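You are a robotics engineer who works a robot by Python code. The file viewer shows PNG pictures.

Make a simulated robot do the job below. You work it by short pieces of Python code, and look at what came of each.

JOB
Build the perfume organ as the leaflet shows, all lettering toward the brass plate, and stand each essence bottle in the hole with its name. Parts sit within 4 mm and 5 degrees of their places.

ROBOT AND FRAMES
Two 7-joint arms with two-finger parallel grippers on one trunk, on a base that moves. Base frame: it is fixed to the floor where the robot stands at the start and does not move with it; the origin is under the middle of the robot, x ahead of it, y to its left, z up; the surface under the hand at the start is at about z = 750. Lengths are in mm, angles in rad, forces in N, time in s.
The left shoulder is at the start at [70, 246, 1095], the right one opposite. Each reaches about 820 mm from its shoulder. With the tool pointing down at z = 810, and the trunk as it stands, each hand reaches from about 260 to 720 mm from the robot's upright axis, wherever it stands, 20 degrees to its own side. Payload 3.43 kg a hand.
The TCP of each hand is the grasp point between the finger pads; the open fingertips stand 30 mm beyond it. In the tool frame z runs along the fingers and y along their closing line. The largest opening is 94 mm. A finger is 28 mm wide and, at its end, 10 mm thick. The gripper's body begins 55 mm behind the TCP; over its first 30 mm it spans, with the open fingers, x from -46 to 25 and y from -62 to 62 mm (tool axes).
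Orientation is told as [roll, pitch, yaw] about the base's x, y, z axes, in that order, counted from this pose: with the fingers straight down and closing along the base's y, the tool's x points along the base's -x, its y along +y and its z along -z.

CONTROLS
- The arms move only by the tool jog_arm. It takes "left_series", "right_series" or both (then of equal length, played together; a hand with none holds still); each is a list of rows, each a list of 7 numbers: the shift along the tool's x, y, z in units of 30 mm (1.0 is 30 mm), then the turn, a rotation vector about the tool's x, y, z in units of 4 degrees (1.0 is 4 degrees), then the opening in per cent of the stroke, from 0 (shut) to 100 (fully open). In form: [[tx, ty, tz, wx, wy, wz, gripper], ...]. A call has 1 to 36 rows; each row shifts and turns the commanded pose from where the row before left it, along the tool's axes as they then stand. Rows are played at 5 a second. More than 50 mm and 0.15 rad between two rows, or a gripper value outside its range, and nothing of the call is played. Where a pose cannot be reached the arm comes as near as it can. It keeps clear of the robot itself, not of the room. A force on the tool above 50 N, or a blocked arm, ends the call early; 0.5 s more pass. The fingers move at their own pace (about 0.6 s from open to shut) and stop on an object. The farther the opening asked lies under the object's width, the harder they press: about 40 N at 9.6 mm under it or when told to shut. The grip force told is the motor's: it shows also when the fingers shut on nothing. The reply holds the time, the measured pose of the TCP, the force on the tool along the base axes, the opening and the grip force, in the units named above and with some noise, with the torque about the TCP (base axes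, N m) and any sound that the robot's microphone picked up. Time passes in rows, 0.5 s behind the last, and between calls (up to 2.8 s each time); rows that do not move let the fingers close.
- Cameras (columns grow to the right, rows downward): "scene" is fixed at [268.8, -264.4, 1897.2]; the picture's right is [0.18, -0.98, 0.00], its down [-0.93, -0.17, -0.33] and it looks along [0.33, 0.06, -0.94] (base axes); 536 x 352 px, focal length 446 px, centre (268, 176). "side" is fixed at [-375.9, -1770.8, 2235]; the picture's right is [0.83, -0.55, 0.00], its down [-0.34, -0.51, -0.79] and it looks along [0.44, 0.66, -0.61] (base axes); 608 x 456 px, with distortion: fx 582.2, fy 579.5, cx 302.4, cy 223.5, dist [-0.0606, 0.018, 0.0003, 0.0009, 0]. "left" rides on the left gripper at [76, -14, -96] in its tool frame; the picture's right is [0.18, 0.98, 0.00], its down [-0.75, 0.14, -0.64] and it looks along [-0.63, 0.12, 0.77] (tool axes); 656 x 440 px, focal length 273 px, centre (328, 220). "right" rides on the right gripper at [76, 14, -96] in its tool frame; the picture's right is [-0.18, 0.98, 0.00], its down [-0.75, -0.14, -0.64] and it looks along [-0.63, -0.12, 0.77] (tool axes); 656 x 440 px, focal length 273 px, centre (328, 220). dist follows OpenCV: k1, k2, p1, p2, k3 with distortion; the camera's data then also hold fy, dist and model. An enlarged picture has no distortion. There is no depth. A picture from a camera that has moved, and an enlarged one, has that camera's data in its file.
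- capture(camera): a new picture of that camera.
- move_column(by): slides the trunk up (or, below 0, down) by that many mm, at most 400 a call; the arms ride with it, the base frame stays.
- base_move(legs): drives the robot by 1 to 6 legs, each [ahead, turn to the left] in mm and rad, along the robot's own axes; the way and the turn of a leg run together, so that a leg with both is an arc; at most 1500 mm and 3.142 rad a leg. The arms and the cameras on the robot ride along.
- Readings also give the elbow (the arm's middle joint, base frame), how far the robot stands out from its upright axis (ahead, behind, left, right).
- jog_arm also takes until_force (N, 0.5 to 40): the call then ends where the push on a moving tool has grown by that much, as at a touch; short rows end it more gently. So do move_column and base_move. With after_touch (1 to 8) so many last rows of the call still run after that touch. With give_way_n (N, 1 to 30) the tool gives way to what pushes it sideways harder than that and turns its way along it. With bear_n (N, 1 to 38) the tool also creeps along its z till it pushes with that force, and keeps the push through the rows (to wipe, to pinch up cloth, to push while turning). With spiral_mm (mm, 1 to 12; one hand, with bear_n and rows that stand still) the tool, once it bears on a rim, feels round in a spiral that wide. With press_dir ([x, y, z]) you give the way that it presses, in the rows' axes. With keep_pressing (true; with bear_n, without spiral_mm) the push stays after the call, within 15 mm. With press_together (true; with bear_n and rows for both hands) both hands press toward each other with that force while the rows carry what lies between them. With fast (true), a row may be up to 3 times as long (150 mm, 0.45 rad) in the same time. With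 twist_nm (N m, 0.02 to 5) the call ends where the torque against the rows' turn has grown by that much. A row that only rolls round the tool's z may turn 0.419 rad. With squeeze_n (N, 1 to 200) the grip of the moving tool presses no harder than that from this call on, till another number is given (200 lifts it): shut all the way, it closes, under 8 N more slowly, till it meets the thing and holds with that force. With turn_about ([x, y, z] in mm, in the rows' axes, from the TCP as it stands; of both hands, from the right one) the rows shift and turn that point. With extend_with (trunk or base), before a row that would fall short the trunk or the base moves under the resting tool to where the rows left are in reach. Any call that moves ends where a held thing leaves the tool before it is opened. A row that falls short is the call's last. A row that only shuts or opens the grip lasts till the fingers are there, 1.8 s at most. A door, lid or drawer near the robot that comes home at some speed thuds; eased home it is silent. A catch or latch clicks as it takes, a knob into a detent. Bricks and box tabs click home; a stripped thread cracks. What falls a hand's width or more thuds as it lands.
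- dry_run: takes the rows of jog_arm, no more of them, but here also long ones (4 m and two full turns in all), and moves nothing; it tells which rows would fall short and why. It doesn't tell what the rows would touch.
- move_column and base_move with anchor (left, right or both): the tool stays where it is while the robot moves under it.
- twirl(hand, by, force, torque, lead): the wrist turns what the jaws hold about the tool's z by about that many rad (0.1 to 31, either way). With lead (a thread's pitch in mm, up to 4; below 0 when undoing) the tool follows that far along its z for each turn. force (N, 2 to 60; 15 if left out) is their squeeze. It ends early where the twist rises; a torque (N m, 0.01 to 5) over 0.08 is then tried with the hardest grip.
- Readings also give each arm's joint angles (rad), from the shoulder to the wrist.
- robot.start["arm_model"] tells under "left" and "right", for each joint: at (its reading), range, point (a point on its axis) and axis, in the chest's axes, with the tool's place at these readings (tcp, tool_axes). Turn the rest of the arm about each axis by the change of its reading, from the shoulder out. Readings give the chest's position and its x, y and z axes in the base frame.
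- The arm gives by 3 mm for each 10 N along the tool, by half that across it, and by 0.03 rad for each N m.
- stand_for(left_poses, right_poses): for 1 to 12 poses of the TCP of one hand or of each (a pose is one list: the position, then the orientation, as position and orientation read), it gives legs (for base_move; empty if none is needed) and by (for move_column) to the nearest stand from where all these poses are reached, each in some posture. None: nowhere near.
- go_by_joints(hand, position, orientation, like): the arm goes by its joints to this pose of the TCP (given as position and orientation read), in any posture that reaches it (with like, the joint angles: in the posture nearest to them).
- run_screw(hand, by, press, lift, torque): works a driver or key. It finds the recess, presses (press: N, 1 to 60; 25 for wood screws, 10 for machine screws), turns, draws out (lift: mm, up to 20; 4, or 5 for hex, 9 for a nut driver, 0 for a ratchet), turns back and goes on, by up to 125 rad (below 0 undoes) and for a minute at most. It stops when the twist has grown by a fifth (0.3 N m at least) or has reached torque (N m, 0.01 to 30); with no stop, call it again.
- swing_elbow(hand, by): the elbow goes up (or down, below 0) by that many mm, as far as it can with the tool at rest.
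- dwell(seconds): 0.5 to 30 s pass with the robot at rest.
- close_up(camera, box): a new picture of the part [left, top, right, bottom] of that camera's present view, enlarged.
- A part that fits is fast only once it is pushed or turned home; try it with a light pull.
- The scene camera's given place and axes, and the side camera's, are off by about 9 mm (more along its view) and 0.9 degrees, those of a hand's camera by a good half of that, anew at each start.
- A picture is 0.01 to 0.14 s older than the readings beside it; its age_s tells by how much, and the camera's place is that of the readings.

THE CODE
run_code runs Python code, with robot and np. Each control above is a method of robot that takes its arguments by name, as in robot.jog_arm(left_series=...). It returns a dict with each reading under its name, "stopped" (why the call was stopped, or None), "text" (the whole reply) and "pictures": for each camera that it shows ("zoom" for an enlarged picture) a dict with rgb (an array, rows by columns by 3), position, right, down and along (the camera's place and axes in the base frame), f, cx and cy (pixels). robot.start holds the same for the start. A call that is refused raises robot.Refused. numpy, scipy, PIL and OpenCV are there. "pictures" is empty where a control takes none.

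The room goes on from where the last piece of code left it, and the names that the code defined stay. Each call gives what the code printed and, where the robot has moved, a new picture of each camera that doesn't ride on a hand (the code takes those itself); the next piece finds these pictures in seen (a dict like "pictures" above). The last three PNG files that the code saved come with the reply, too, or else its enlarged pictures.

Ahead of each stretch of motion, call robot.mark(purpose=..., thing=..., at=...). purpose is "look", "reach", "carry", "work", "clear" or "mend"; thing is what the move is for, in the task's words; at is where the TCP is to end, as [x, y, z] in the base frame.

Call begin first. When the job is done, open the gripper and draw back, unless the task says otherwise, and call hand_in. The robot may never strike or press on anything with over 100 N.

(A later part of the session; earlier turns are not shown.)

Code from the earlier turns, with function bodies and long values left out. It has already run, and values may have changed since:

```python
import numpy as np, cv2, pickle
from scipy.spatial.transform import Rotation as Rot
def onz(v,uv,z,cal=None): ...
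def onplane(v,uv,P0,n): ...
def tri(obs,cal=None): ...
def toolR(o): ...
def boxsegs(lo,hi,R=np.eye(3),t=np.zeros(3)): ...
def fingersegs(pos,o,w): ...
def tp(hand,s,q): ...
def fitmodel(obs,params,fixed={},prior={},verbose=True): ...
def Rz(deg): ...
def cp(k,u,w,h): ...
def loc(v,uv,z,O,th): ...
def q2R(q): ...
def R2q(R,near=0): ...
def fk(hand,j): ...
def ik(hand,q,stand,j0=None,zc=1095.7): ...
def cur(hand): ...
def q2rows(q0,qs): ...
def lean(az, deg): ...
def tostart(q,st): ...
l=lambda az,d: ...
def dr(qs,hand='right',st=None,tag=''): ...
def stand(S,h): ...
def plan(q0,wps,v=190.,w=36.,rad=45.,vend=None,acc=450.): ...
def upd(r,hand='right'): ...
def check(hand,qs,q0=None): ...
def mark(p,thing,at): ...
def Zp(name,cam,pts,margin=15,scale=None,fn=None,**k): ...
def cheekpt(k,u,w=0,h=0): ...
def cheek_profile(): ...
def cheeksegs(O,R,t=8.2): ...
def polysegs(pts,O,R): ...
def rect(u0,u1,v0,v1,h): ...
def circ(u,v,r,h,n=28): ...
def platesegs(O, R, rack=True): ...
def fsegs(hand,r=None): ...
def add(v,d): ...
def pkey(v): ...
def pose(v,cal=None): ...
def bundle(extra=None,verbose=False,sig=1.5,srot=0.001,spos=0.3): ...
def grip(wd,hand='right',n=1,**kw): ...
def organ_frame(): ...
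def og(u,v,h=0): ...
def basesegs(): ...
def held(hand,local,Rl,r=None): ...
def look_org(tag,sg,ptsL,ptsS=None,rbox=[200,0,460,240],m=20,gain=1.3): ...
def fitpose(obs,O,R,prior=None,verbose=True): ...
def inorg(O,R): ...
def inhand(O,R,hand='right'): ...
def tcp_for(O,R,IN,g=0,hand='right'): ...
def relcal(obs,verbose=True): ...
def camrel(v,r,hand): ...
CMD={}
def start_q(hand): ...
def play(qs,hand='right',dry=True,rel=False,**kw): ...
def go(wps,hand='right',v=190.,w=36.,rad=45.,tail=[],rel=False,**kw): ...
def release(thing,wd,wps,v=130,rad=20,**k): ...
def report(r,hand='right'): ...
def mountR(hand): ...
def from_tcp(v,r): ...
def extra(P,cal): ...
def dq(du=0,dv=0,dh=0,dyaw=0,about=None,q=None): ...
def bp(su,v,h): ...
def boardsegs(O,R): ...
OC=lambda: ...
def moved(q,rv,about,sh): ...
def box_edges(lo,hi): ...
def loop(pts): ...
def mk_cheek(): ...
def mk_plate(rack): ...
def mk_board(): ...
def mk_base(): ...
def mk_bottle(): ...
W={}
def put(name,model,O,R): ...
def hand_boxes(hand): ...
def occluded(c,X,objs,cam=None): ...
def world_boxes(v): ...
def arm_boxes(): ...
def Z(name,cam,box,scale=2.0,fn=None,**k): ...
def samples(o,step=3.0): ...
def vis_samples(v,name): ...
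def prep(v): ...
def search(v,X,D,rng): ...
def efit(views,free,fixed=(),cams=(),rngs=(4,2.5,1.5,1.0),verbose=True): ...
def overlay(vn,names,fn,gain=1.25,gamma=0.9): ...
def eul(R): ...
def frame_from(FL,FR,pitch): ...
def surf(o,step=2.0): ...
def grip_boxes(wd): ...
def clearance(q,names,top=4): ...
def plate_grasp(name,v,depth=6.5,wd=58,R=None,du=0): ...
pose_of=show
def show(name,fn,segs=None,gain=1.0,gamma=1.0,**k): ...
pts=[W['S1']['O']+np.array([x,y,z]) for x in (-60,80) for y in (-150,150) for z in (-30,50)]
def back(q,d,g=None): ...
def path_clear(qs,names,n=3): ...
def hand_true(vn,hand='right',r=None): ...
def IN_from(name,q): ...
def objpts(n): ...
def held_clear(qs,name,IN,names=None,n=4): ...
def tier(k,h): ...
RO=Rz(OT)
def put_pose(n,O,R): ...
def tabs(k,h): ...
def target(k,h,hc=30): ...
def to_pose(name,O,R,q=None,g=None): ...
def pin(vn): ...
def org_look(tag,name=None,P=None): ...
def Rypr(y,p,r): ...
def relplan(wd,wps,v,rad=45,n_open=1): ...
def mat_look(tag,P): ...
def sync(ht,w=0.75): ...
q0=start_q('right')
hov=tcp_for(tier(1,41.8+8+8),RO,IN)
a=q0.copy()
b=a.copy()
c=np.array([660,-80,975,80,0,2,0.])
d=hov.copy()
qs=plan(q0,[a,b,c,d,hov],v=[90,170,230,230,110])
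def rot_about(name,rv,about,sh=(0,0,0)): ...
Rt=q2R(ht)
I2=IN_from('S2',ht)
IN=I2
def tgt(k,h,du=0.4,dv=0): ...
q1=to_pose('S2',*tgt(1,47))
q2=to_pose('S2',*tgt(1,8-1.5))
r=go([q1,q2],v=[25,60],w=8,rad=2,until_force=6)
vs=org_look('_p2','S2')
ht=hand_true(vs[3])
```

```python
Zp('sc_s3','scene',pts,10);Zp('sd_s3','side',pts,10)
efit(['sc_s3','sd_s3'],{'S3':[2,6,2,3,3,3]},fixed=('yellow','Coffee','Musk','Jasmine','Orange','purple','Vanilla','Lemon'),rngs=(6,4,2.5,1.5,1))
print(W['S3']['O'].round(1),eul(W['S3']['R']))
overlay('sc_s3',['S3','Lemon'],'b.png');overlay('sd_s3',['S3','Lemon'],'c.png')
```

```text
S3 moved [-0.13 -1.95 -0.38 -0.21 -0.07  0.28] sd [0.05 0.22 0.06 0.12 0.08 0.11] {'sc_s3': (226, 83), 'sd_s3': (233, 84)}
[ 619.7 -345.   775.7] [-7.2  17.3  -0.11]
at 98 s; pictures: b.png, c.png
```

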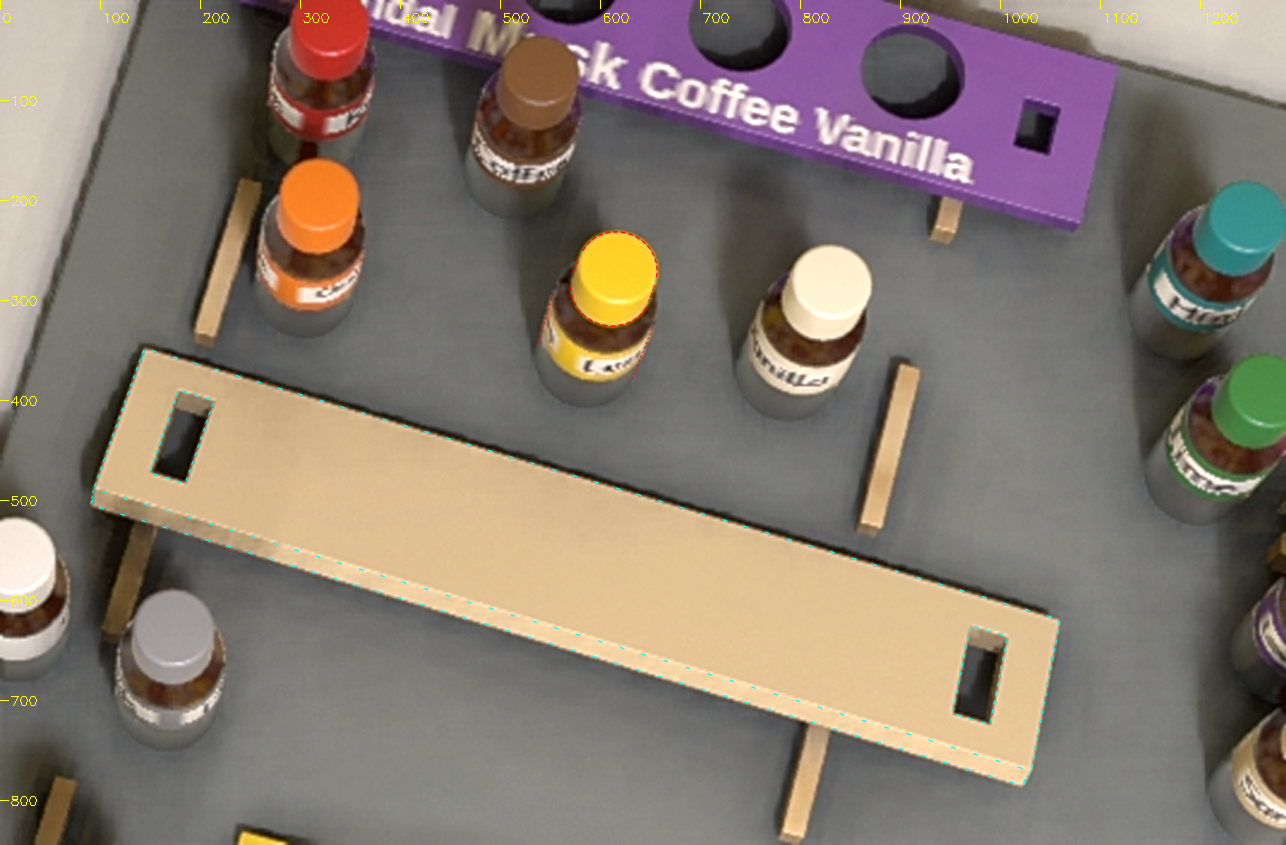

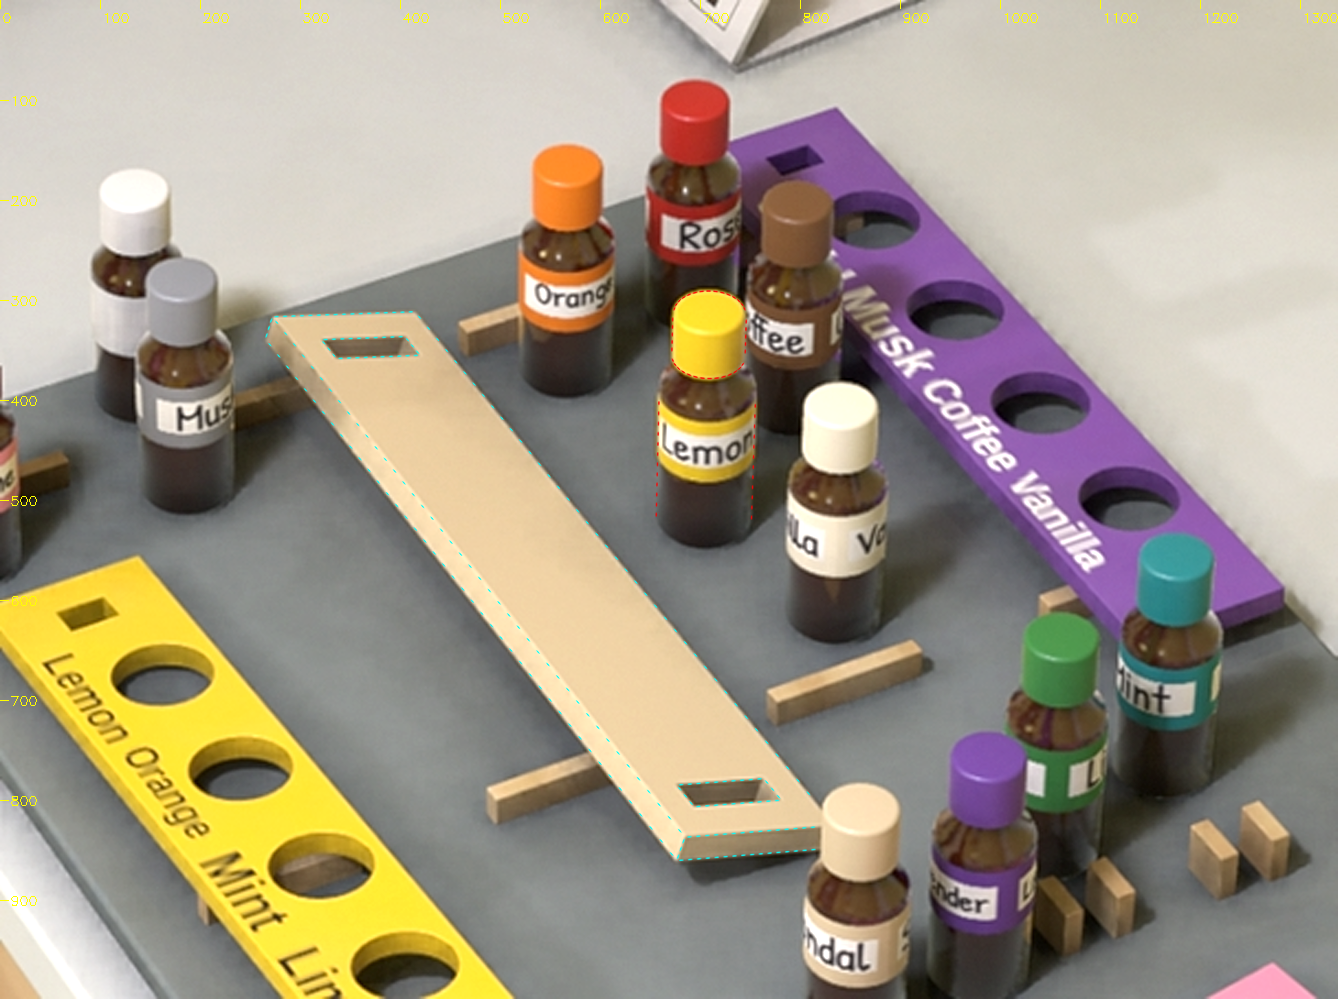

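```python
MAT=[n for n in W if n not in ('base','CL','CR','board','S1','S2')]
for dth in (-5,-7):
  R_=W['S3']['R']@Rot.from_rotvec(np.radians([0,dth,0])).as_matrix()
  for v in (-30,-25,-20,0,25,30,35,40,45,50):
    g=plate_grasp('S3',v,depth=7.8,wd=56,R=R_);print(dth,v,g.round(1),clearance(g,[n for n in MAT if n!='S3'],top=2))
R_=W['S3']['R']@Rot.from_rotvec(np.radians([0,-5,0])).as_matrix()
for v in (-25,35):
    g=plate_grasp('S3',v,depth=7.8,wd=56,R=R_);I3=IN_from('S3',g)
    print('tips',[ (g[:3]+q2R(g)@[0,y,30])[2].round(1) for y in (-38,-28,28,38)])
    p=tcp_for(tier(2,9.6),RO,I3,g=55);print(p.round(1),clearance(p,['CL','CR','board','S2']))
```

```text
-5 -30 [ 620.7 -375.3  797.4   82.8    1.4   12.2   56. ] [(2.1, 'Vanilla', 'body'), (3.9, 'Vanilla', 'fin-')]
-5 -25 [ 621.3 -370.3  797.4   82.8    1.4   12.2   56. ] [(2.1, 'Vanilla', 'body'), (3.4, 'Lemon', 'body')]
-5 -20 [ 621.9 -365.4  797.4   82.8    1.4   12.2   56. ] [(2.1, 'Lemon', 'body'), (2.1, 'Vanilla', 'body')]
-5 0 [ 624.4 -345.5  797.3   82.8    1.4   12.2   56. ] [(-7.4, 'Lemon', 'fin-'), (2.0, 'Lemon', 'body')]
-5 25 [ 627.5 -320.7  797.3   82.8    1.4   12.2   56. ] [(-7.5, 'Lemon', 'fin-'), (2.0, 'Lemon', 'body')]
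-5 30 [ 628.1 -315.7  797.3   82.8    1.4   12.2   56. ] [(-5.0, 'Lemon', 'fin-'), (2.0, 'Lemon', 'body')]
-5 35 [ 628.8 -310.8  797.3   82.8    1.4   12.2   56. ] [(-2.2, 'Lemon', 'fin-'), (2.0, 'Lemon', 'body')]
-5 40 [ 629.4 -305.8  797.3   82.8    1.4   12.2   56. ] [(0.1, 'Lemon', 'fin-'), (2.0, 'Lemon', 'body')]
-5 45 [ 630.  -300.9  797.3   82.8    1.4   12.2   56. ] [(2.2, 'Lemon', 'body'), (4.5, 'Lemon', 'fin-')]
-5 50 [ 630.6 -295.9  797.3   82.8    1.4   12.2   56. ] [(4.1, 'Lemon', 'body'), (8.4, 'Orange', 'body')]
-7 -30 [ 619.9 -375.2  797.6   82.8    1.2   10.2   56. ] [(4.5, 'Vanilla', 'body'), (6.5, 'Vanilla', 'fin-')]
-7 -25 [ 620.5 -370.2  797.5   82.8    1.2   10.2   56. ] [(4.5, 'Vanilla', 'body'), (5.0, 'Lemon', 'body')]
-7 -20 [ 621.2 -365.3  797.5   82.8    1.2   10.2   56. ] [(4.2, 'Lemon', 'fin-'), (4.3, 'Lemon', 'body')]
-7 0 [ 623.6 -345.4  797.5   82.8    1.2   10.2   56. ] [(-6.0, 'Lemon', 'fin-'), (4.3, 'Lemon', 'body')]
-7 25 [ 626.8 -320.6  797.5   82.8    1.2   10.2   56. ] [(-5.8, 'Lemon', 'fin-'), (4.3, 'Lemon', 'body')]
-7 30 [ 627.4 -315.7  797.4   82.8    1.2   10.2   56. ] [(-4.3, 'Lemon', 'fin-'), (4.3, 'Lemon', 'body')]
-7 35 [ 628.  -310.7  797.4   82.8    1.2   10.2   56. ] [(-1.6, 'Lemon', 'fin-'), (4.3, 'Lemon', 'body')]
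-7 40 [ 628.6 -305.7  797.4   82.8    1.2   10.2   56. ] [(1.4, 'Lemon', 'fin-'), (4.3, 'Lemon', 'body')]
-7 45 [ 629.3 -300.8  797.4   82.8    1.2   10.2   56. ] [(4.3, 'Lemon', 'body'), (5.1, 'Lemon', 'fin-')]
-7 50 [ 629.9 -295.8  797.4   82.8    1.2   10.2   56. ] [(5.4, 'Lemon', 'body'), (9.3, 'Orange', 'body')]
tips [np.float64(760.0), np.float64(762.1), np.float64(774.0), np.float64(776.2)]
[699.6 150.7 889.   76.2  -1.2  -4.9  55. ] [(0.7, 'board', 'fin-'), (4.6, 'board', 'tip-'), (5.2, 'board', 'body'), (17.6, 'board', 'box')]
tips [np.float64(759.9), np.float64(762.0), np.float64(773.9), np.float64(776.1)]
[713.9 208.9 889.   76.2  -1.2  -4.9  55. ] [(0.5, 'board', 'fin-'), (4.3, 'board', 'tip-'), (5.2, 'board', 'body'), (17.4, 'board', 'box')]
at 98 s; pictures: none, as the robot has not moved
```

```python
def Rp(name,d): return W[name]['R']@Rot.from_rotvec(np.radians([0,d,0])).as_matrix()
g=plate_grasp('S3',-25,depth=9.0,wd=57,R=Rp('S3',-8.3))
print(g.round(1),clearance(g,[n for n in MAT if n!='S3']),[ (g[:3]+q2R(g)@[0,y,30])[2].round(1) for y in (-38,-28,28,38)])
I3=IN_from('S3',g);p=tcp_for(tier(2,9.6),RO,I3,g=54);print(p.round(1),clearance(p,['CL','CR','board','S2']))
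sync(ht,0.7)
q0=start_q('right');a=q0.copy();a[2]+=70;a[6]=57
b=np.array([655,110,975,77,0,2,57.]);c=np.array([668,-130,975,80,1,6,57.])
wps=[b,c,back(g,110),back(g,24)]
qs=plan(a,wps,v=[230,230,230,130])
print(len(qs),path_clear(qs,[n for n in W if n!='S3'],4),check('right',list(plan(q0,[a],v=150))+list(qs)))
```

```text
[ 619.8 -370.1  796.4   82.8    1.     8.9   57. ] [(4.7, 'Vanilla', 'body'), (5.0, 'Lemon', 'body'), (7.6, 'Vanilla', 'fin-'), (9.0, 'Lemon', 'fin-')] [np.float64(760.9), np.float64(762.4), np.float64(771.2), np.float64(772.8)]
[698.5 150.9 887.7  76.2  -2.   -8.1  54. ] [(2.5, 'board', 'fin-'), (4.9, 'board', 'tip-'), (6.9, 'board', 'body'), (20.9, 'S2', 'tip+')]
19 [((7.6, 'Vanilla', 'fin-'), 17), ((7.6, 'Vanilla', 'fin-'), 18), ((8.2, 'Vanilla', 'fin-'), 16), ((13.4, 'Lemon', 'tip-'), 15)] every row is in reach
at 98 s; pictures: scene, side
```

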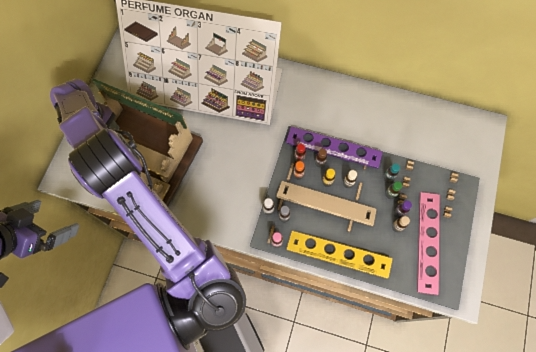

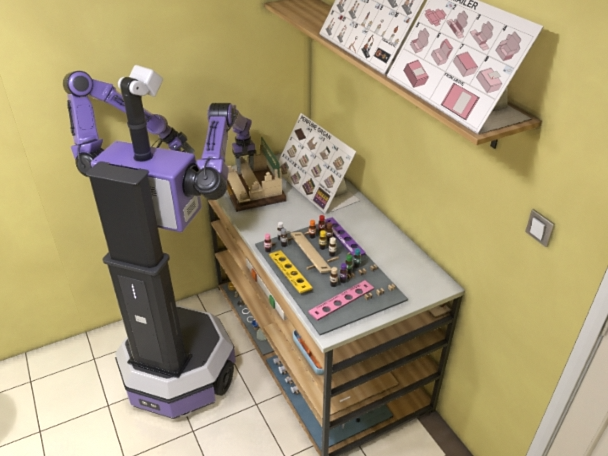

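```python
release('shelf',57,[a],v=150)
mark('reach','shelf',g[:3])
go(wps,v=[230,230,230,130])
vs=mat_look('_s3',pts)
efit(vs,{'S3':[1,1,1,1,1,1]},fixed=('yellow','Lemon','Coffee','Musk','Jasmine','Orange','purple','Vanilla','Lime','Lavender','Sandal'),cams=(vs[0],))
ht=hand_true(vs[0]);print(ht.round(1),cur('right').round(1),CMD['right'].round(1));print(W['S3']['O'].round(1),eul(W['S3']['R']))
overlay(vs[0],['S3','yellow','Lemon','Coffee','Musk','Vanilla'],'a.png')
show(vs[1],'b.png',segs=fsegs('right'))
```

```text
t=99.9 q=[664.4, 242.8, 927.6, 76.37, -2.81, 1.04, 57.0] F=[-0.7, 0.2, -0.2] mean=None T=[0.0, 0.0, 0.04] gf=0.0 j=[2.33, -0.17, 0.1, 1.3, 0.38, -1.25, -0.15] el=[466.4, 30.7, 1268.1] stop=
   err [ 1.1   1.19  1.39 -0.05  0.17 -0.01]
t=104.1 q=[627.1, -371.7, 823.8, 82.66, 1.0, 9.11, 57.0] F=[-0.2, 0.5, 1.3] mean=None T=[0.04, 0.02, 0.0] gf=0.1 j=[2.64, 0.61, -1.13, 1.9, 0.46, -0.77, -2.01] el=[529.9, -222.0, 1284.9] stop=
   err [ 3.52 -1.13  3.65 -0.16 -0.02  0.18]
S3 moved [ 0.01 -0.25  0.02 -0.25 -0.02  0.05] sd [0.05 0.24 0.07 0.11 0.1  0.11] {'r_s3': (75, 38), 'sd_s3': (216, 83), 'sc_s3': (115, 79)}
 cam right [-0.07 -0.14  0.11] [-1.2  0.5 -1. ]
[ 626.  -371.3  822.8   82.8    0.9    9.    57. ] [ 627.1 -371.7  823.8   82.7    1.     9.1   57. ] [ 623.6 -370.6  820.1   82.8    1.     8.9   57. ]
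[ 619.5 -345.   775.8] [-7.18 17.05 -0.09]
at 104 s; pictures: scene, side, a.png, b.png
```

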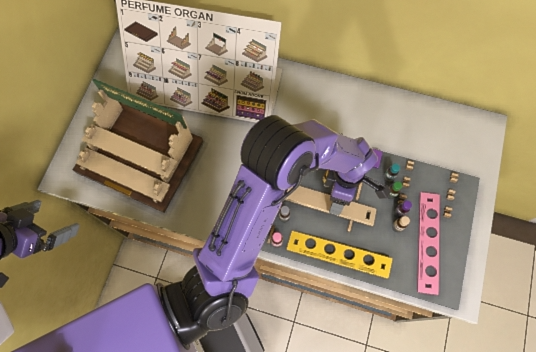

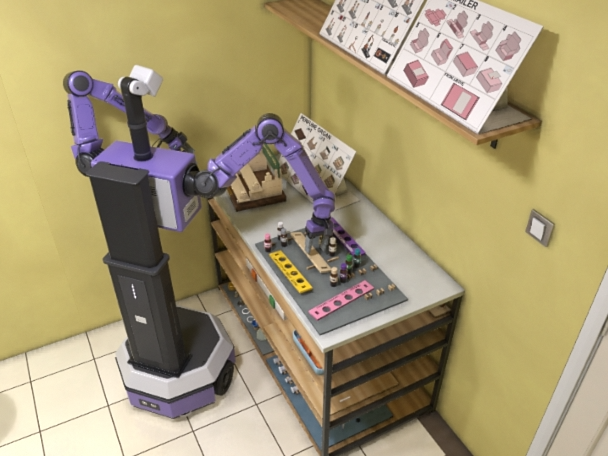

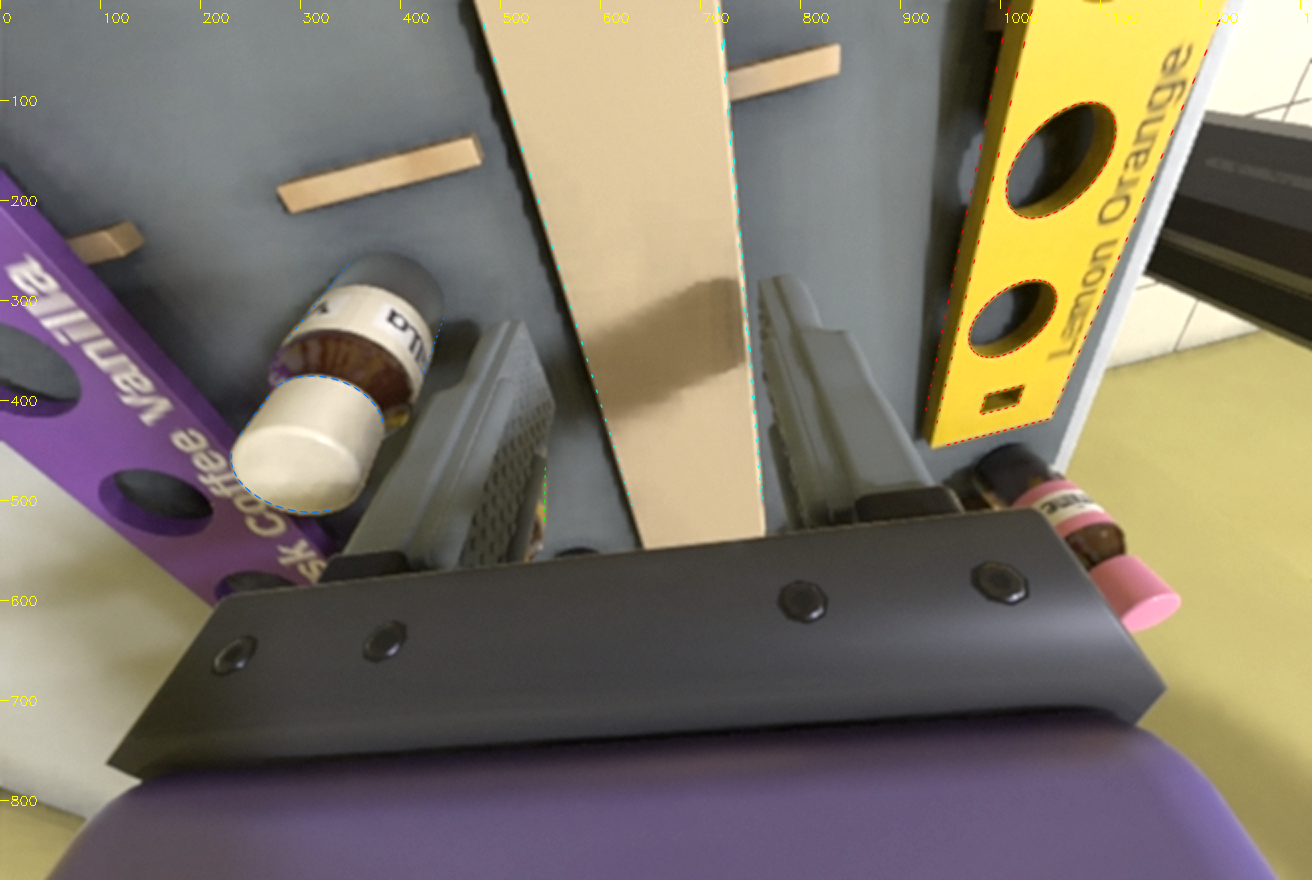

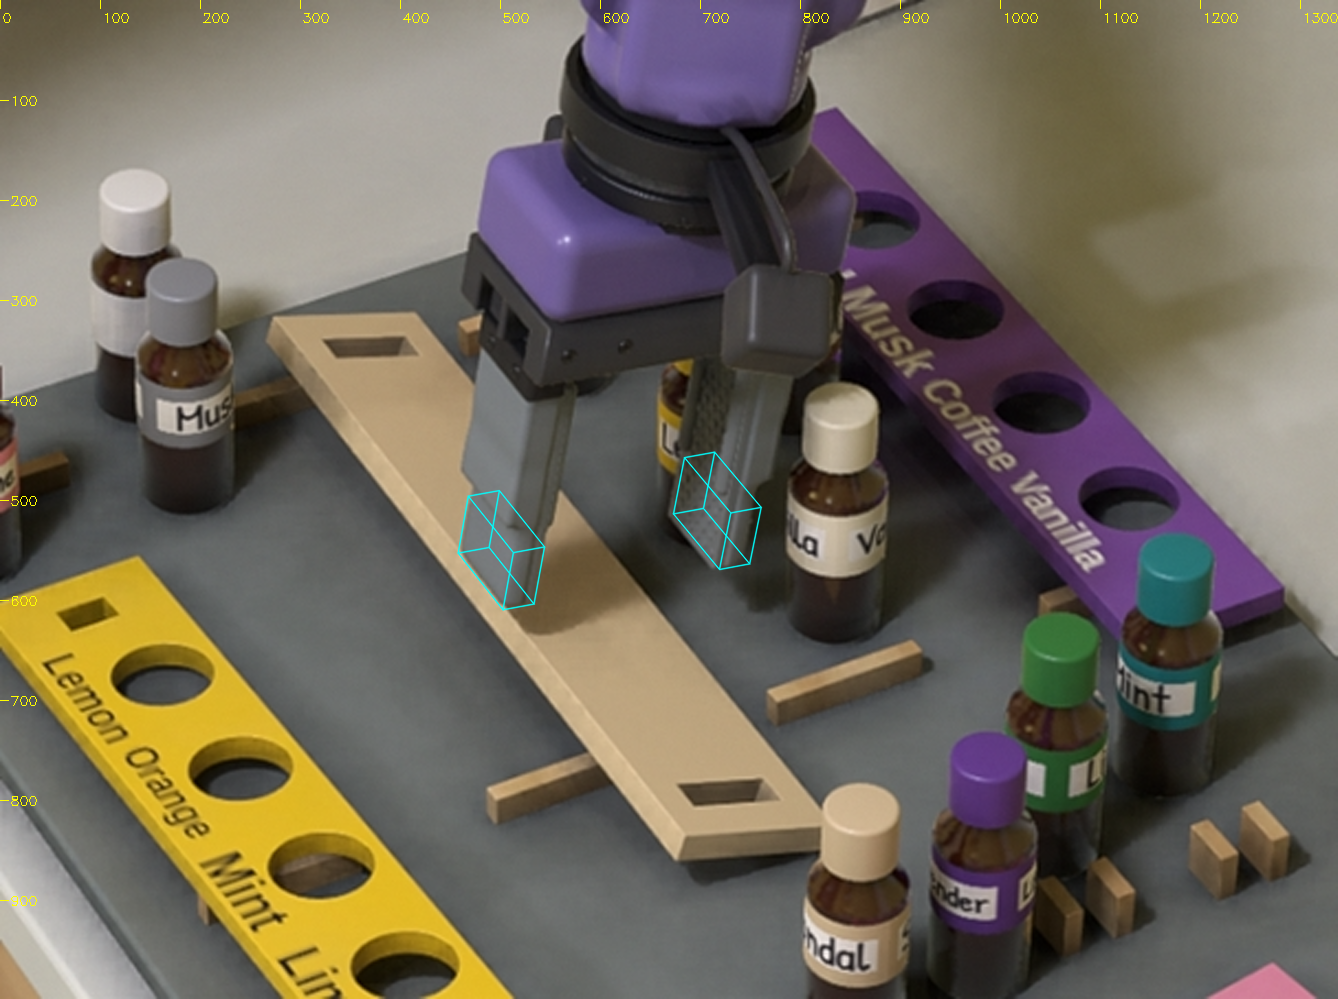

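```python
sync(ht,0.8)
g=plate_grasp('S3',-25,depth=8.8,wd=57,R=Rp('S3',-7.8),du=-0.6)
r=go([back(g,16),g],v=60,rad=5,until_force=5)
print(r['stopped'])
grip(0)
vs=mat_look('_s3g',pts)
efit(vs,{'S3':[1,3,1,1,1,1]},fixed=('yellow','Lemon','Coffee','Musk','Jasmine','Orange','purple','Vanilla','Lime','Lavender','Sandal'),cams=(vs[0],))
ht=hand_true(vs[0]);print(ht.round(1),cur('right').round(1),CMD['right'].round(1));print(W['S3']['O'].round(1),eul(W['S3']['R']))
IN=IN_from('S3',ht);print(IN[0].round(2),IN[1].round(3))
overlay(vs[0],['S3','yellow','Lemon','Coffee','Musk','Vanilla'],'a.png')
overlay(vs[1],['S3','yellow','Lemon','Coffee','Musk','Vanilla'],'b.png')
```

```text
t=105.7 q=[618.2, -369.9, 797.0, 82.65, 0.88, 9.07, 57.0] F=[0.5, 0.4, 0.5] mean=None T=[-0.01, 0.02, 0.02] gf=0.1 j=[2.61, 0.67, -1.1, 1.9, 0.43, -0.69, -2.04] el=[536.3, -235.6, 1268.3] stop=
   err [-0.99  0.18  0.08 -0.18 -0.18 -0.12]
None
t=106.9 q=[618.5, -369.9, 797.3, 82.9, 1.05, 9.34, 49.5] F=[0.0, -0.7, 0.2] mean=[0.25, 0.13, 0.34] T=[-0.03, -0.01, 0.0] gf=40.2 j=[2.61, 0.67, -1.09, 1.9, 0.43, -0.7, -2.04] el=[538.7, -234.8, 1270.7] stop=
S3 moved [ 0.1   1.1  -0.17 -0.32  0.    0.57] sd [0.05 0.29 0.08 0.13 0.1  0.11] {'r_s3g': (50, 34), 'sd_s3g': (190, 87), 'sc_s3g': (106, 76)}
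 cam right [-0.07 -0.19 -0.08] [ 0.1  0.3 -1.1]
[ 619.  -369.8  796.2   82.8    1.     9.1   49.5] [ 618.5 -369.9  797.3   82.9    1.     9.3   49.5] [ 619.2 -370.1  796.9   82.8    1.1    9.2   57. ]
[ 619.3 -344.9  776.4] [-7.36 18.15 -0.05]
[-24.74  -0.44  19.87] [[ 0.002 -1.     0.003]
 [-0.988 -0.003 -0.155]
 [ 0.155 -0.002 -0.988]]
at 107 s; pictures: scene, side, a.png, b.png
```

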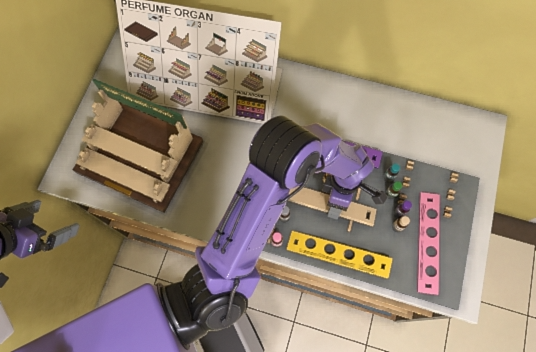

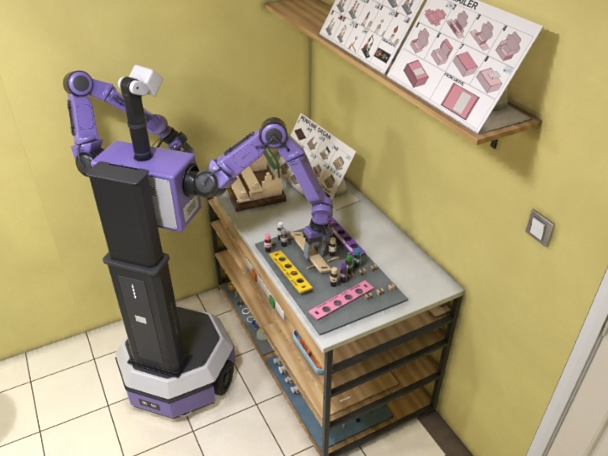

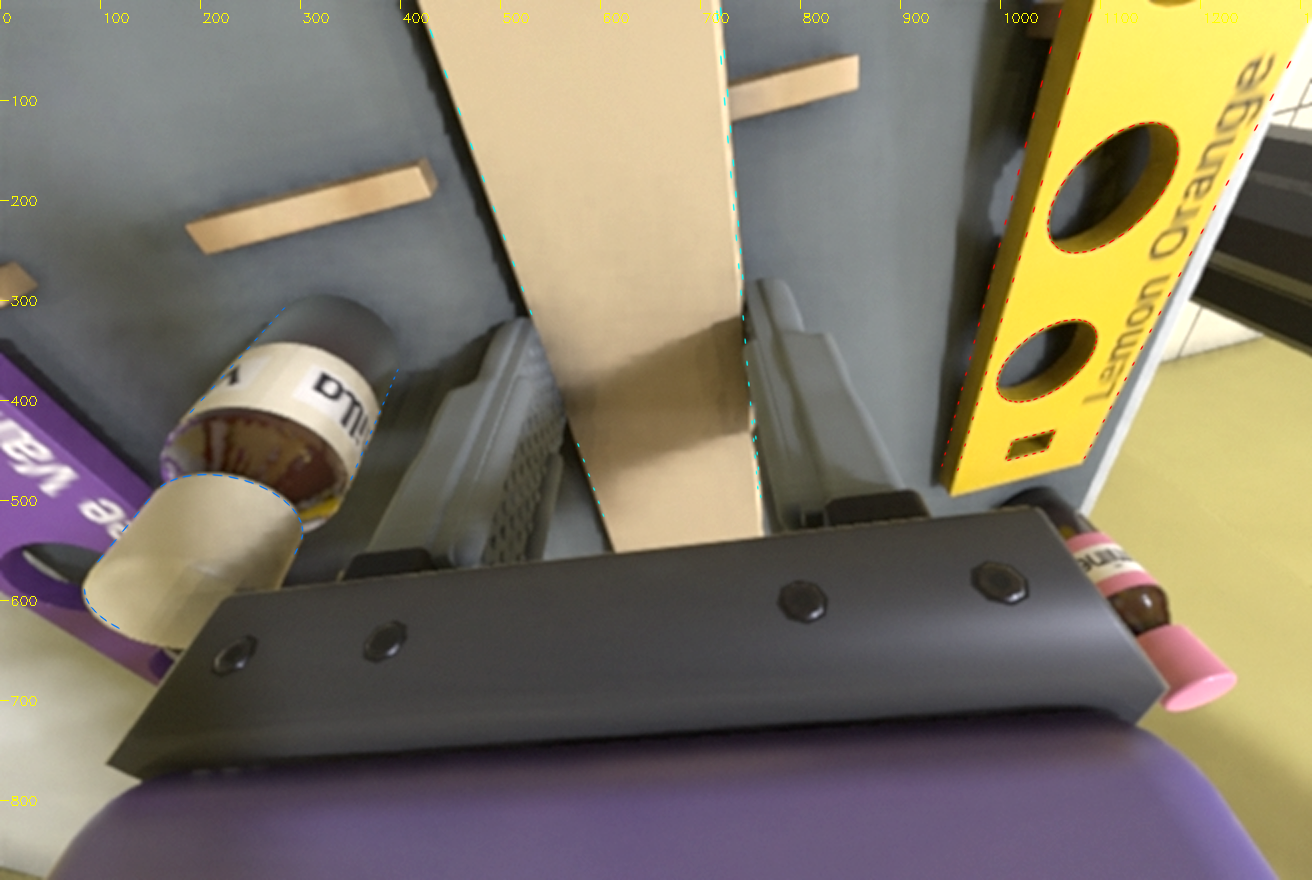

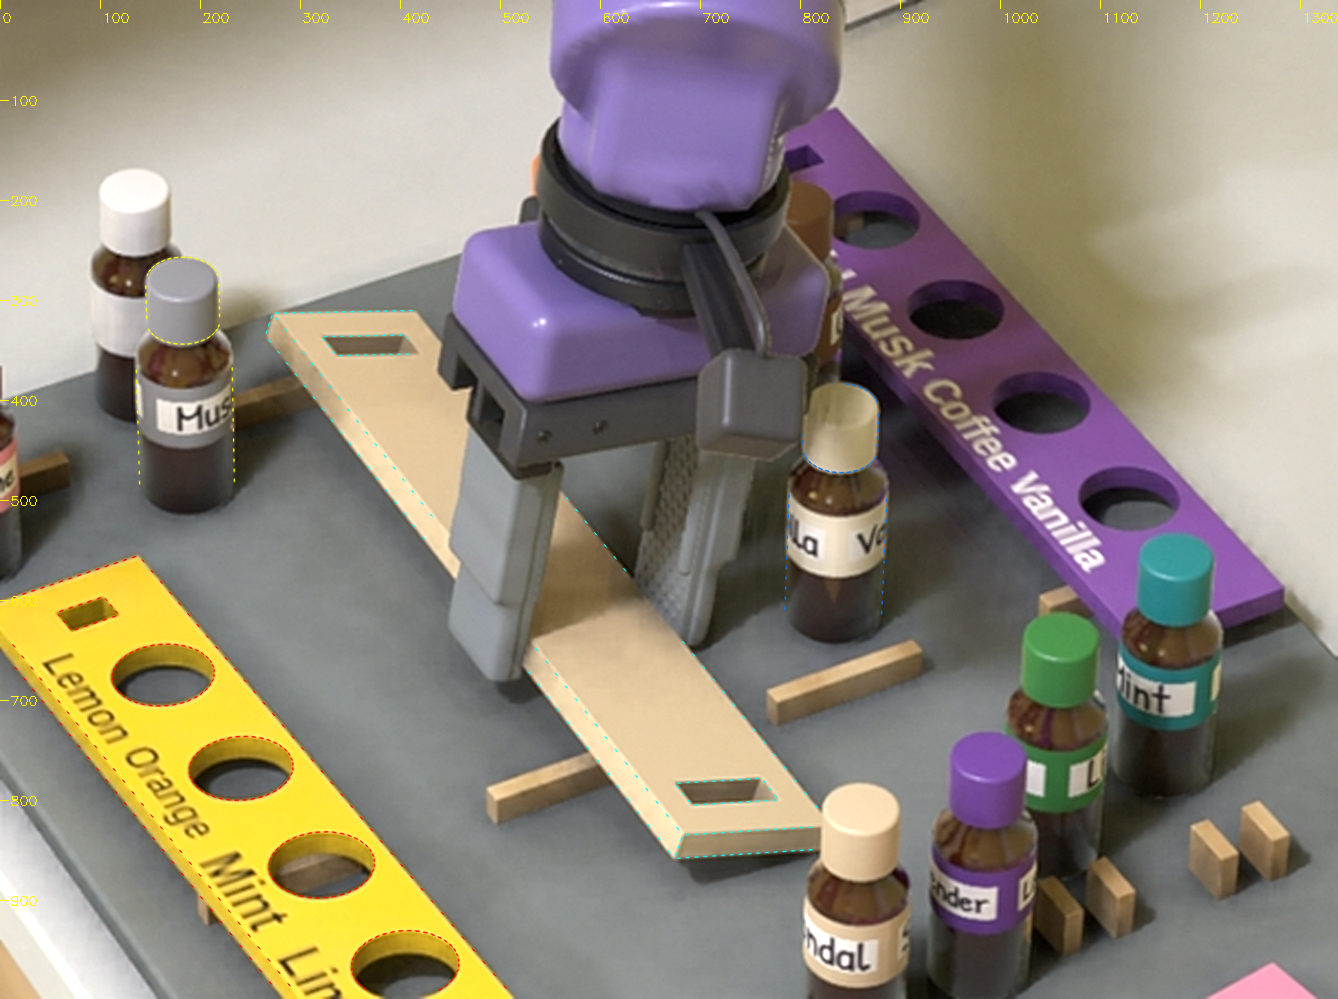

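```python
sync(ht,0.5)
q0=start_q('right')
hov=tcp_for(tier(2,41.8+8+14)+RO@[-4,0,0],RO,IN)
a=q0.copy();a[:3]+=[0,0,24]
b=a.copy();b[:3]=[632,-355,905];b[4:6]*=0.5
c=np.array([660,-130,985,79,-1,-5,0.])
d=hov.copy();d[:3]+=RO@[-10,0,48]
qs=plan(q0,[a,b,c,d,hov],v=[100,180,230,230,110])
qq=[np.r_[q[:6],49.5] for q in qs]
hc=held_clear(qs[1:],'S3',IN,n=6);pc=path_clear(qq[1:],[n for n in W if n!='S3'],5);ck=check('right',qs)
print(hov.round(1),len(qs),hc,pc,ck)
assert hc[0][0]>6 and pc[0][0][0]>6
mark('carry','shelf',tcp_for(tier(2,9),RO,IN)[:3])
play(qs)
PT=[og(u,v,h) for u in (-10,200) for v in (-140,140) for h in (0,170)]
vs=org_look('_h3','S3',PT);W['S3']['O'][2]-=1.2
pose_of('S3')
efit(vs,{'S3':[2,2,1,2,2,2]},fixed=('base','CL','CR','board','S1','S2'),cams=(vs[0],vs[3]),rngs=(6,4,2.5,1.5,1))
pose_of('S3');ht=hand_true(vs[3]);print(ht.round(1),CMD['right'].round(1));print(inorg(*target(2,8)))
overlay(vs[0],['S3','CL','CR','base','S1'],'a.png');overlay(vs[1],['S3','CL','CR','base','S1'],'b.png');overlay(vs[3],['S3','CL','CR','board','S2'],'c.png')
```

```text
[694.3 152.3 940.7  76.3  -2.3  -8.7   0. ] 18 [(8.8, 'CR', 16), (8.9, 'CL', 16), (12.8, 'board', 8), (14.8, 'Orange', 1), (18.9, 'Lemon', 1), (25.3, 'Lily', 0)] [((8.7, 'board', 'fin-'), 16), ((11.8, 'board', 'tip-'), 15), ((12.7, 'Lemon', 'fin-'), 0), ((13.9, 'Lemon', 'tip-'), 1), ((16.4, 'board', 'tip-'), 14)] every row is in reach
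t=111.0 q=[692.8, 153.8, 941.9, 76.62, -2.21, -8.31, 49.5] F=[0.2, -0.3, -0.8] mean=None T=[-0.01, 0.0, -0.01] gf=39.9 j=[2.54, -0.21, -0.08, 1.66, 0.37, -0.94, -0.44] el=[426.5, 8.8, 1311.6] stop=
   err [-1.45  1.52  1.15  0.33  0.06  0.34]
S3 (array([140.22,   1.12, 145.6 ]), array([-0.07,  0.35,  0.32]))
S3 moved [-0.01  0.03  0.06  0.95  0.31 -0.29] sd [0.06 0.23 0.1  0.16 0.11 0.12] {'l_h3': (174, 63), 'sd_h3': (121, 91), 'sc_h3': (100, 63), 'r_h3': (49, 69)}
 cam left [0.1  0.22 0.04] [1.7 1.8 1.6]
 cam right [0.05 0.05 0.05] [ 1.3  0.1 -1.9]
S3 (array([141.16,   1.43, 145.31]), array([-0.08,  0.38,  0.38]))
[694.  154.1 940.   76.7  -2.2  -8.3  49.5] [694.3 152.3 940.7  76.3  -2.3  -8.7   0. ]
(array([145.32,   0.01,  89.9 ]), array([0.  , 0.  , 0.06]))
at 111 s; pictures: scene, side, a.png, b.png, c.png
```

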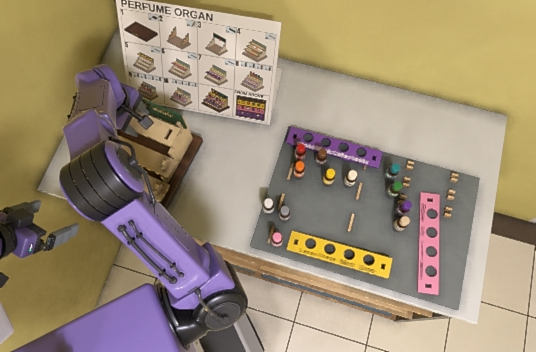

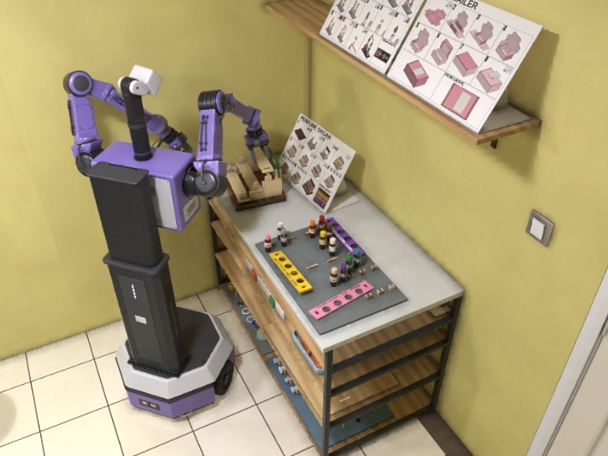

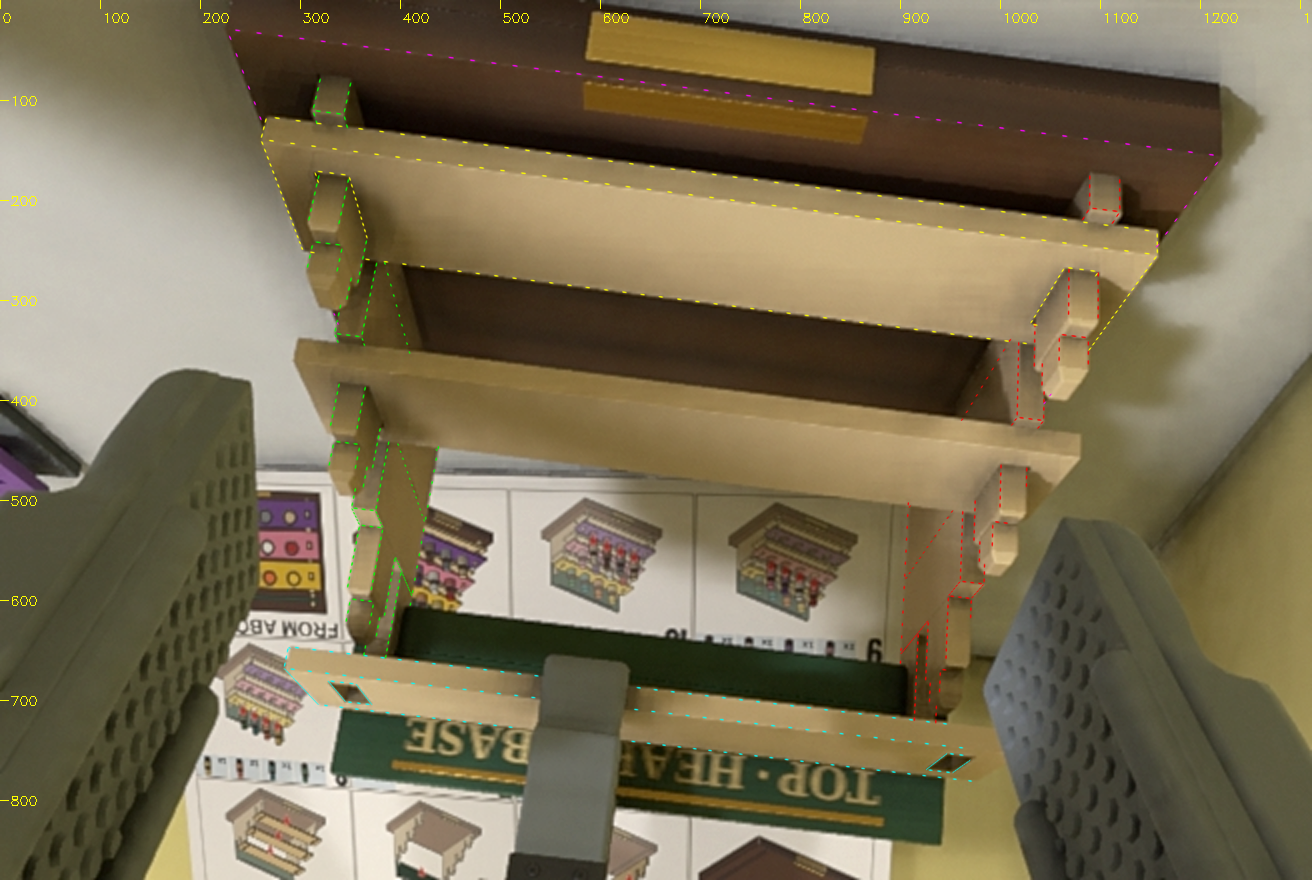

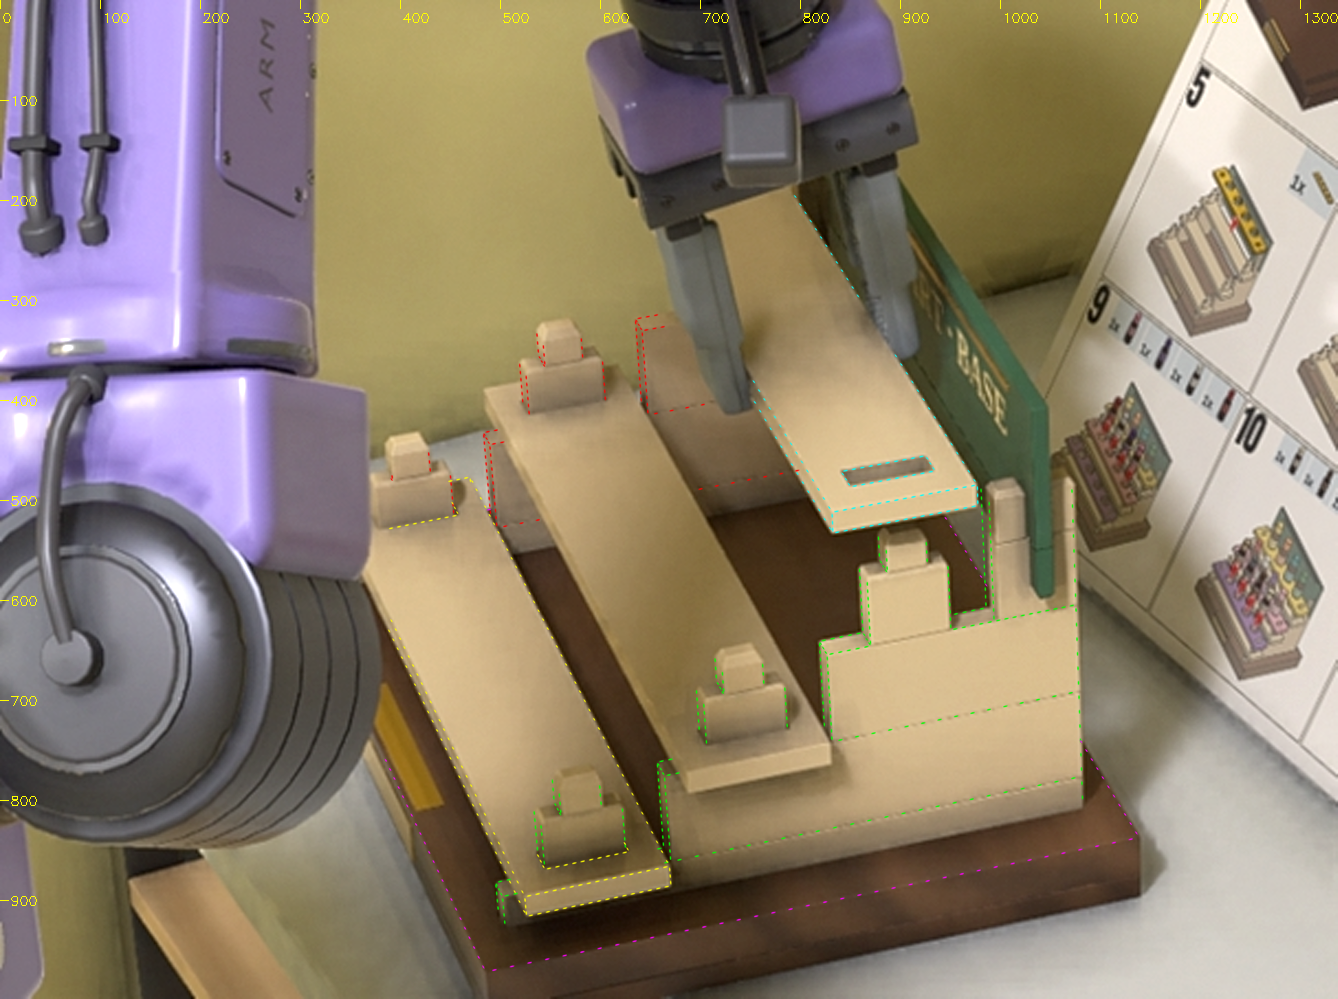

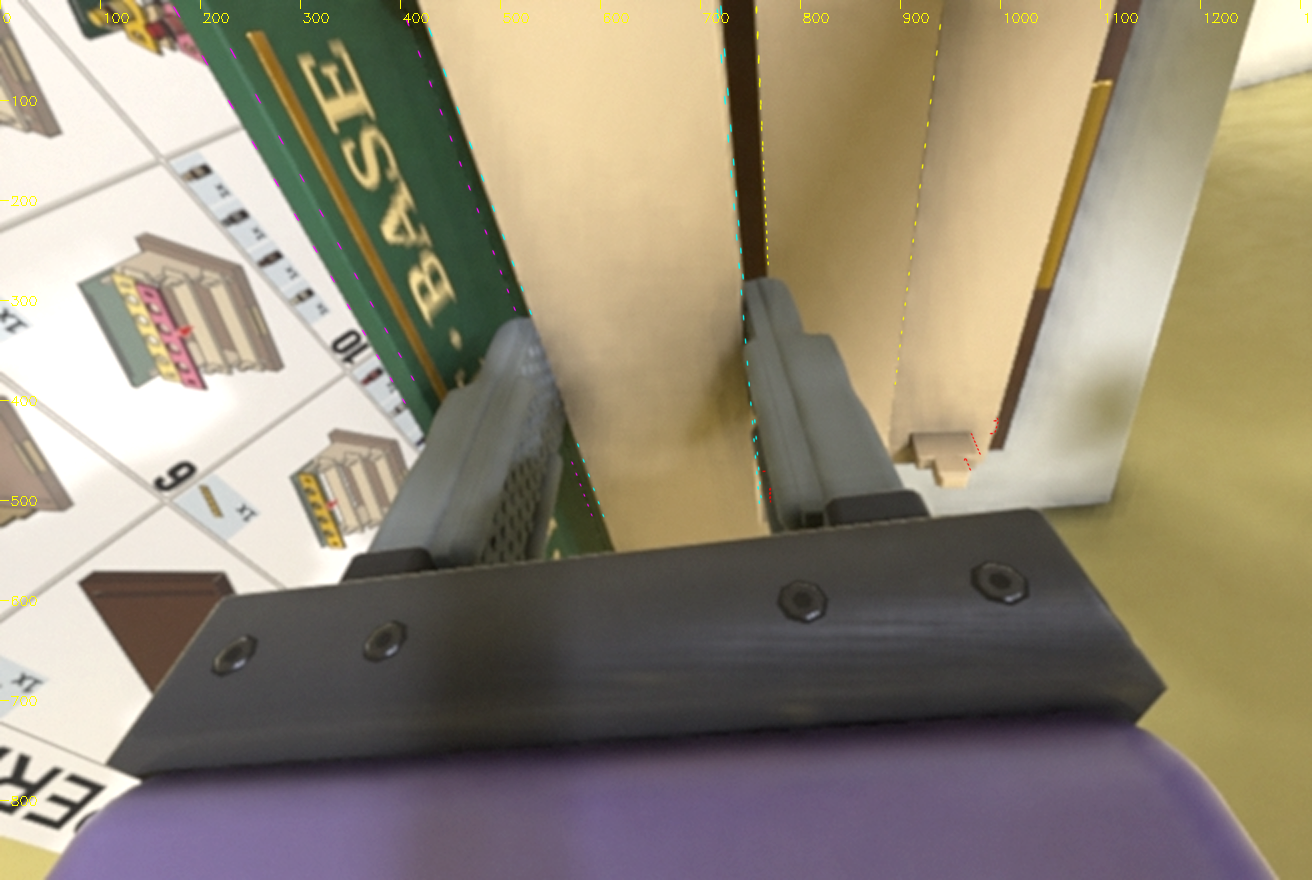

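```python
q1=to_pose('S3',*tgt(2,52.5,dv=0.2));q2=to_pose('S3',*tgt(2,8-0.5,dv=0.2))
print(start_q('right').round(1),q1.round(1),q2.round(1))
r=go([q1,q2],v=[25,60],w=8,rad=2,until_force=6)
print(r['stopped'])
vs=org_look('_p3','S3',PT);W['S3']['O'][2]-=1.0
pose_of('S3')
FR={'CL':[1,.2,.2,.5,.5,.2],'CR':[1,.2,.2,.5,.5,.2],'board':[1,1,1,2,3,1]}
efit(vs,{'S3':[2,1,1,2,2,2],'S2':[.5,.5,.5,1,2,1],**FR},fixed=('base','S1'),cams=(vs[0],vs[3]),rngs=(6,4,2.5,1.5,1))
for n in ('S3','S2','CL','CR','board'):pose_of(n)
ht=hand_true(vs[3]);print(ht.round(1),CMD['right'].round(1))
overlay(vs[0],['S3','CL','CR','base','S2'],'a.png');overlay(vs[1],['S3','CL','CR','base','S2'],'b.png')
```

```text
[694.3 152.3 940.7  76.3  -2.3  -8.7   0. ] [698.1 150.1 929.8  76.   -2.3  -9.    0. ] [698.1 150.1 884.8  76.   -2.3  -9.    0. ]
t=113.8 q=[698.4, 150.8, 887.6, 76.18, -2.61, -8.92, 49.5] F=[0.1, 0.1, 2.0] mean=None T=[-0.3, 0.0, -0.02] gf=39.5 j=[2.42, -0.22, -0.09, 1.66, 0.34, -0.8, -0.47] el=[446.3, 22.8, 1288.8] stop=
   err [ 0.29  0.74  2.82  0.22 -0.27  0.11]
None
S3 (array([146.81,  -0.54,  91.47]), array([-0.24, -0.34, -0.13]))
S3 moved [ 0.51  0.52  0.04 -1.25 -0.18  0.47] sd [0.08 0.21 0.12 0.19 0.14 0.19] {'l_p3': (151, 73), 'sd_p3': (116, 83), 'sc_p3': (89, 62), 'r_p3': (41, 70)}
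S2 moved [ 0.02 -0.3   0.03  0.07 -0.37 -0.27] sd [0.05 0.19 0.05 0.08 0.12 0.12] {'l_p3': (184, 80), 'sd_p3': (203, 84), 'sc_p3': (72, 56), 'r_p3': (39, 94)}
CL moved [ 0.68 -0.03  0.05 -0.04  0.2  -0.  ] sd [0.16 0.13 0.1  0.17 0.22 0.17] {'l_p3': (169, 72), 'sd_p3': (83, 72)}
CR moved [ 0.18  0.11 -0.09 -0.06 -0.07 -0.14] sd [0.12 0.07 0.08 0.11 0.17 0.15] {'l_p3': (189, 76), 'sd_p3': (232, 65), 'sc_p3': (181, 57)}
board moved [ 0.05  0.19 -0.22  0.53 -0.72  0.03] sd [0.1  0.18 0.14 0.32 0.17 0.25] {'l_p3': (150, 65), 'sd_p3': (75, 76), 'sc_p3': (76, 67), 'r_p3': (34, 85)}
 cam left [ 0.04  0.12 -0.03] [1.6 2.4 1. ]
 cam right [-0.05  0.03  0.01] [-1.3  0.3 -0.8]
S3 (array([145.55,  -0.72,  91.93]), array([ 0.27,  0.18, -0.09]))
S2 (array([87.41,  0.09, 56.06]), array([ 0.09, -0.49,  0.15]))
CL (array([ -0.62, 111.99, -16.32]), array([ 0.27, -0.24, -0.1 ]))
CR (array([   0.01, -112.51,  -16.53]), array([-0.04, -0.29, -0.23]))
board (array([190.75,  -0.56, 167.44]), array([ 0.  , -0.44,  0.02]))
[697.1 151.  886.7  76.2  -2.7  -8.9  49.5] [698.1 150.1 884.8  76.   -2.3  -9.    0. ]
at 114 s; pictures: scene, side, a.png, b.png
```

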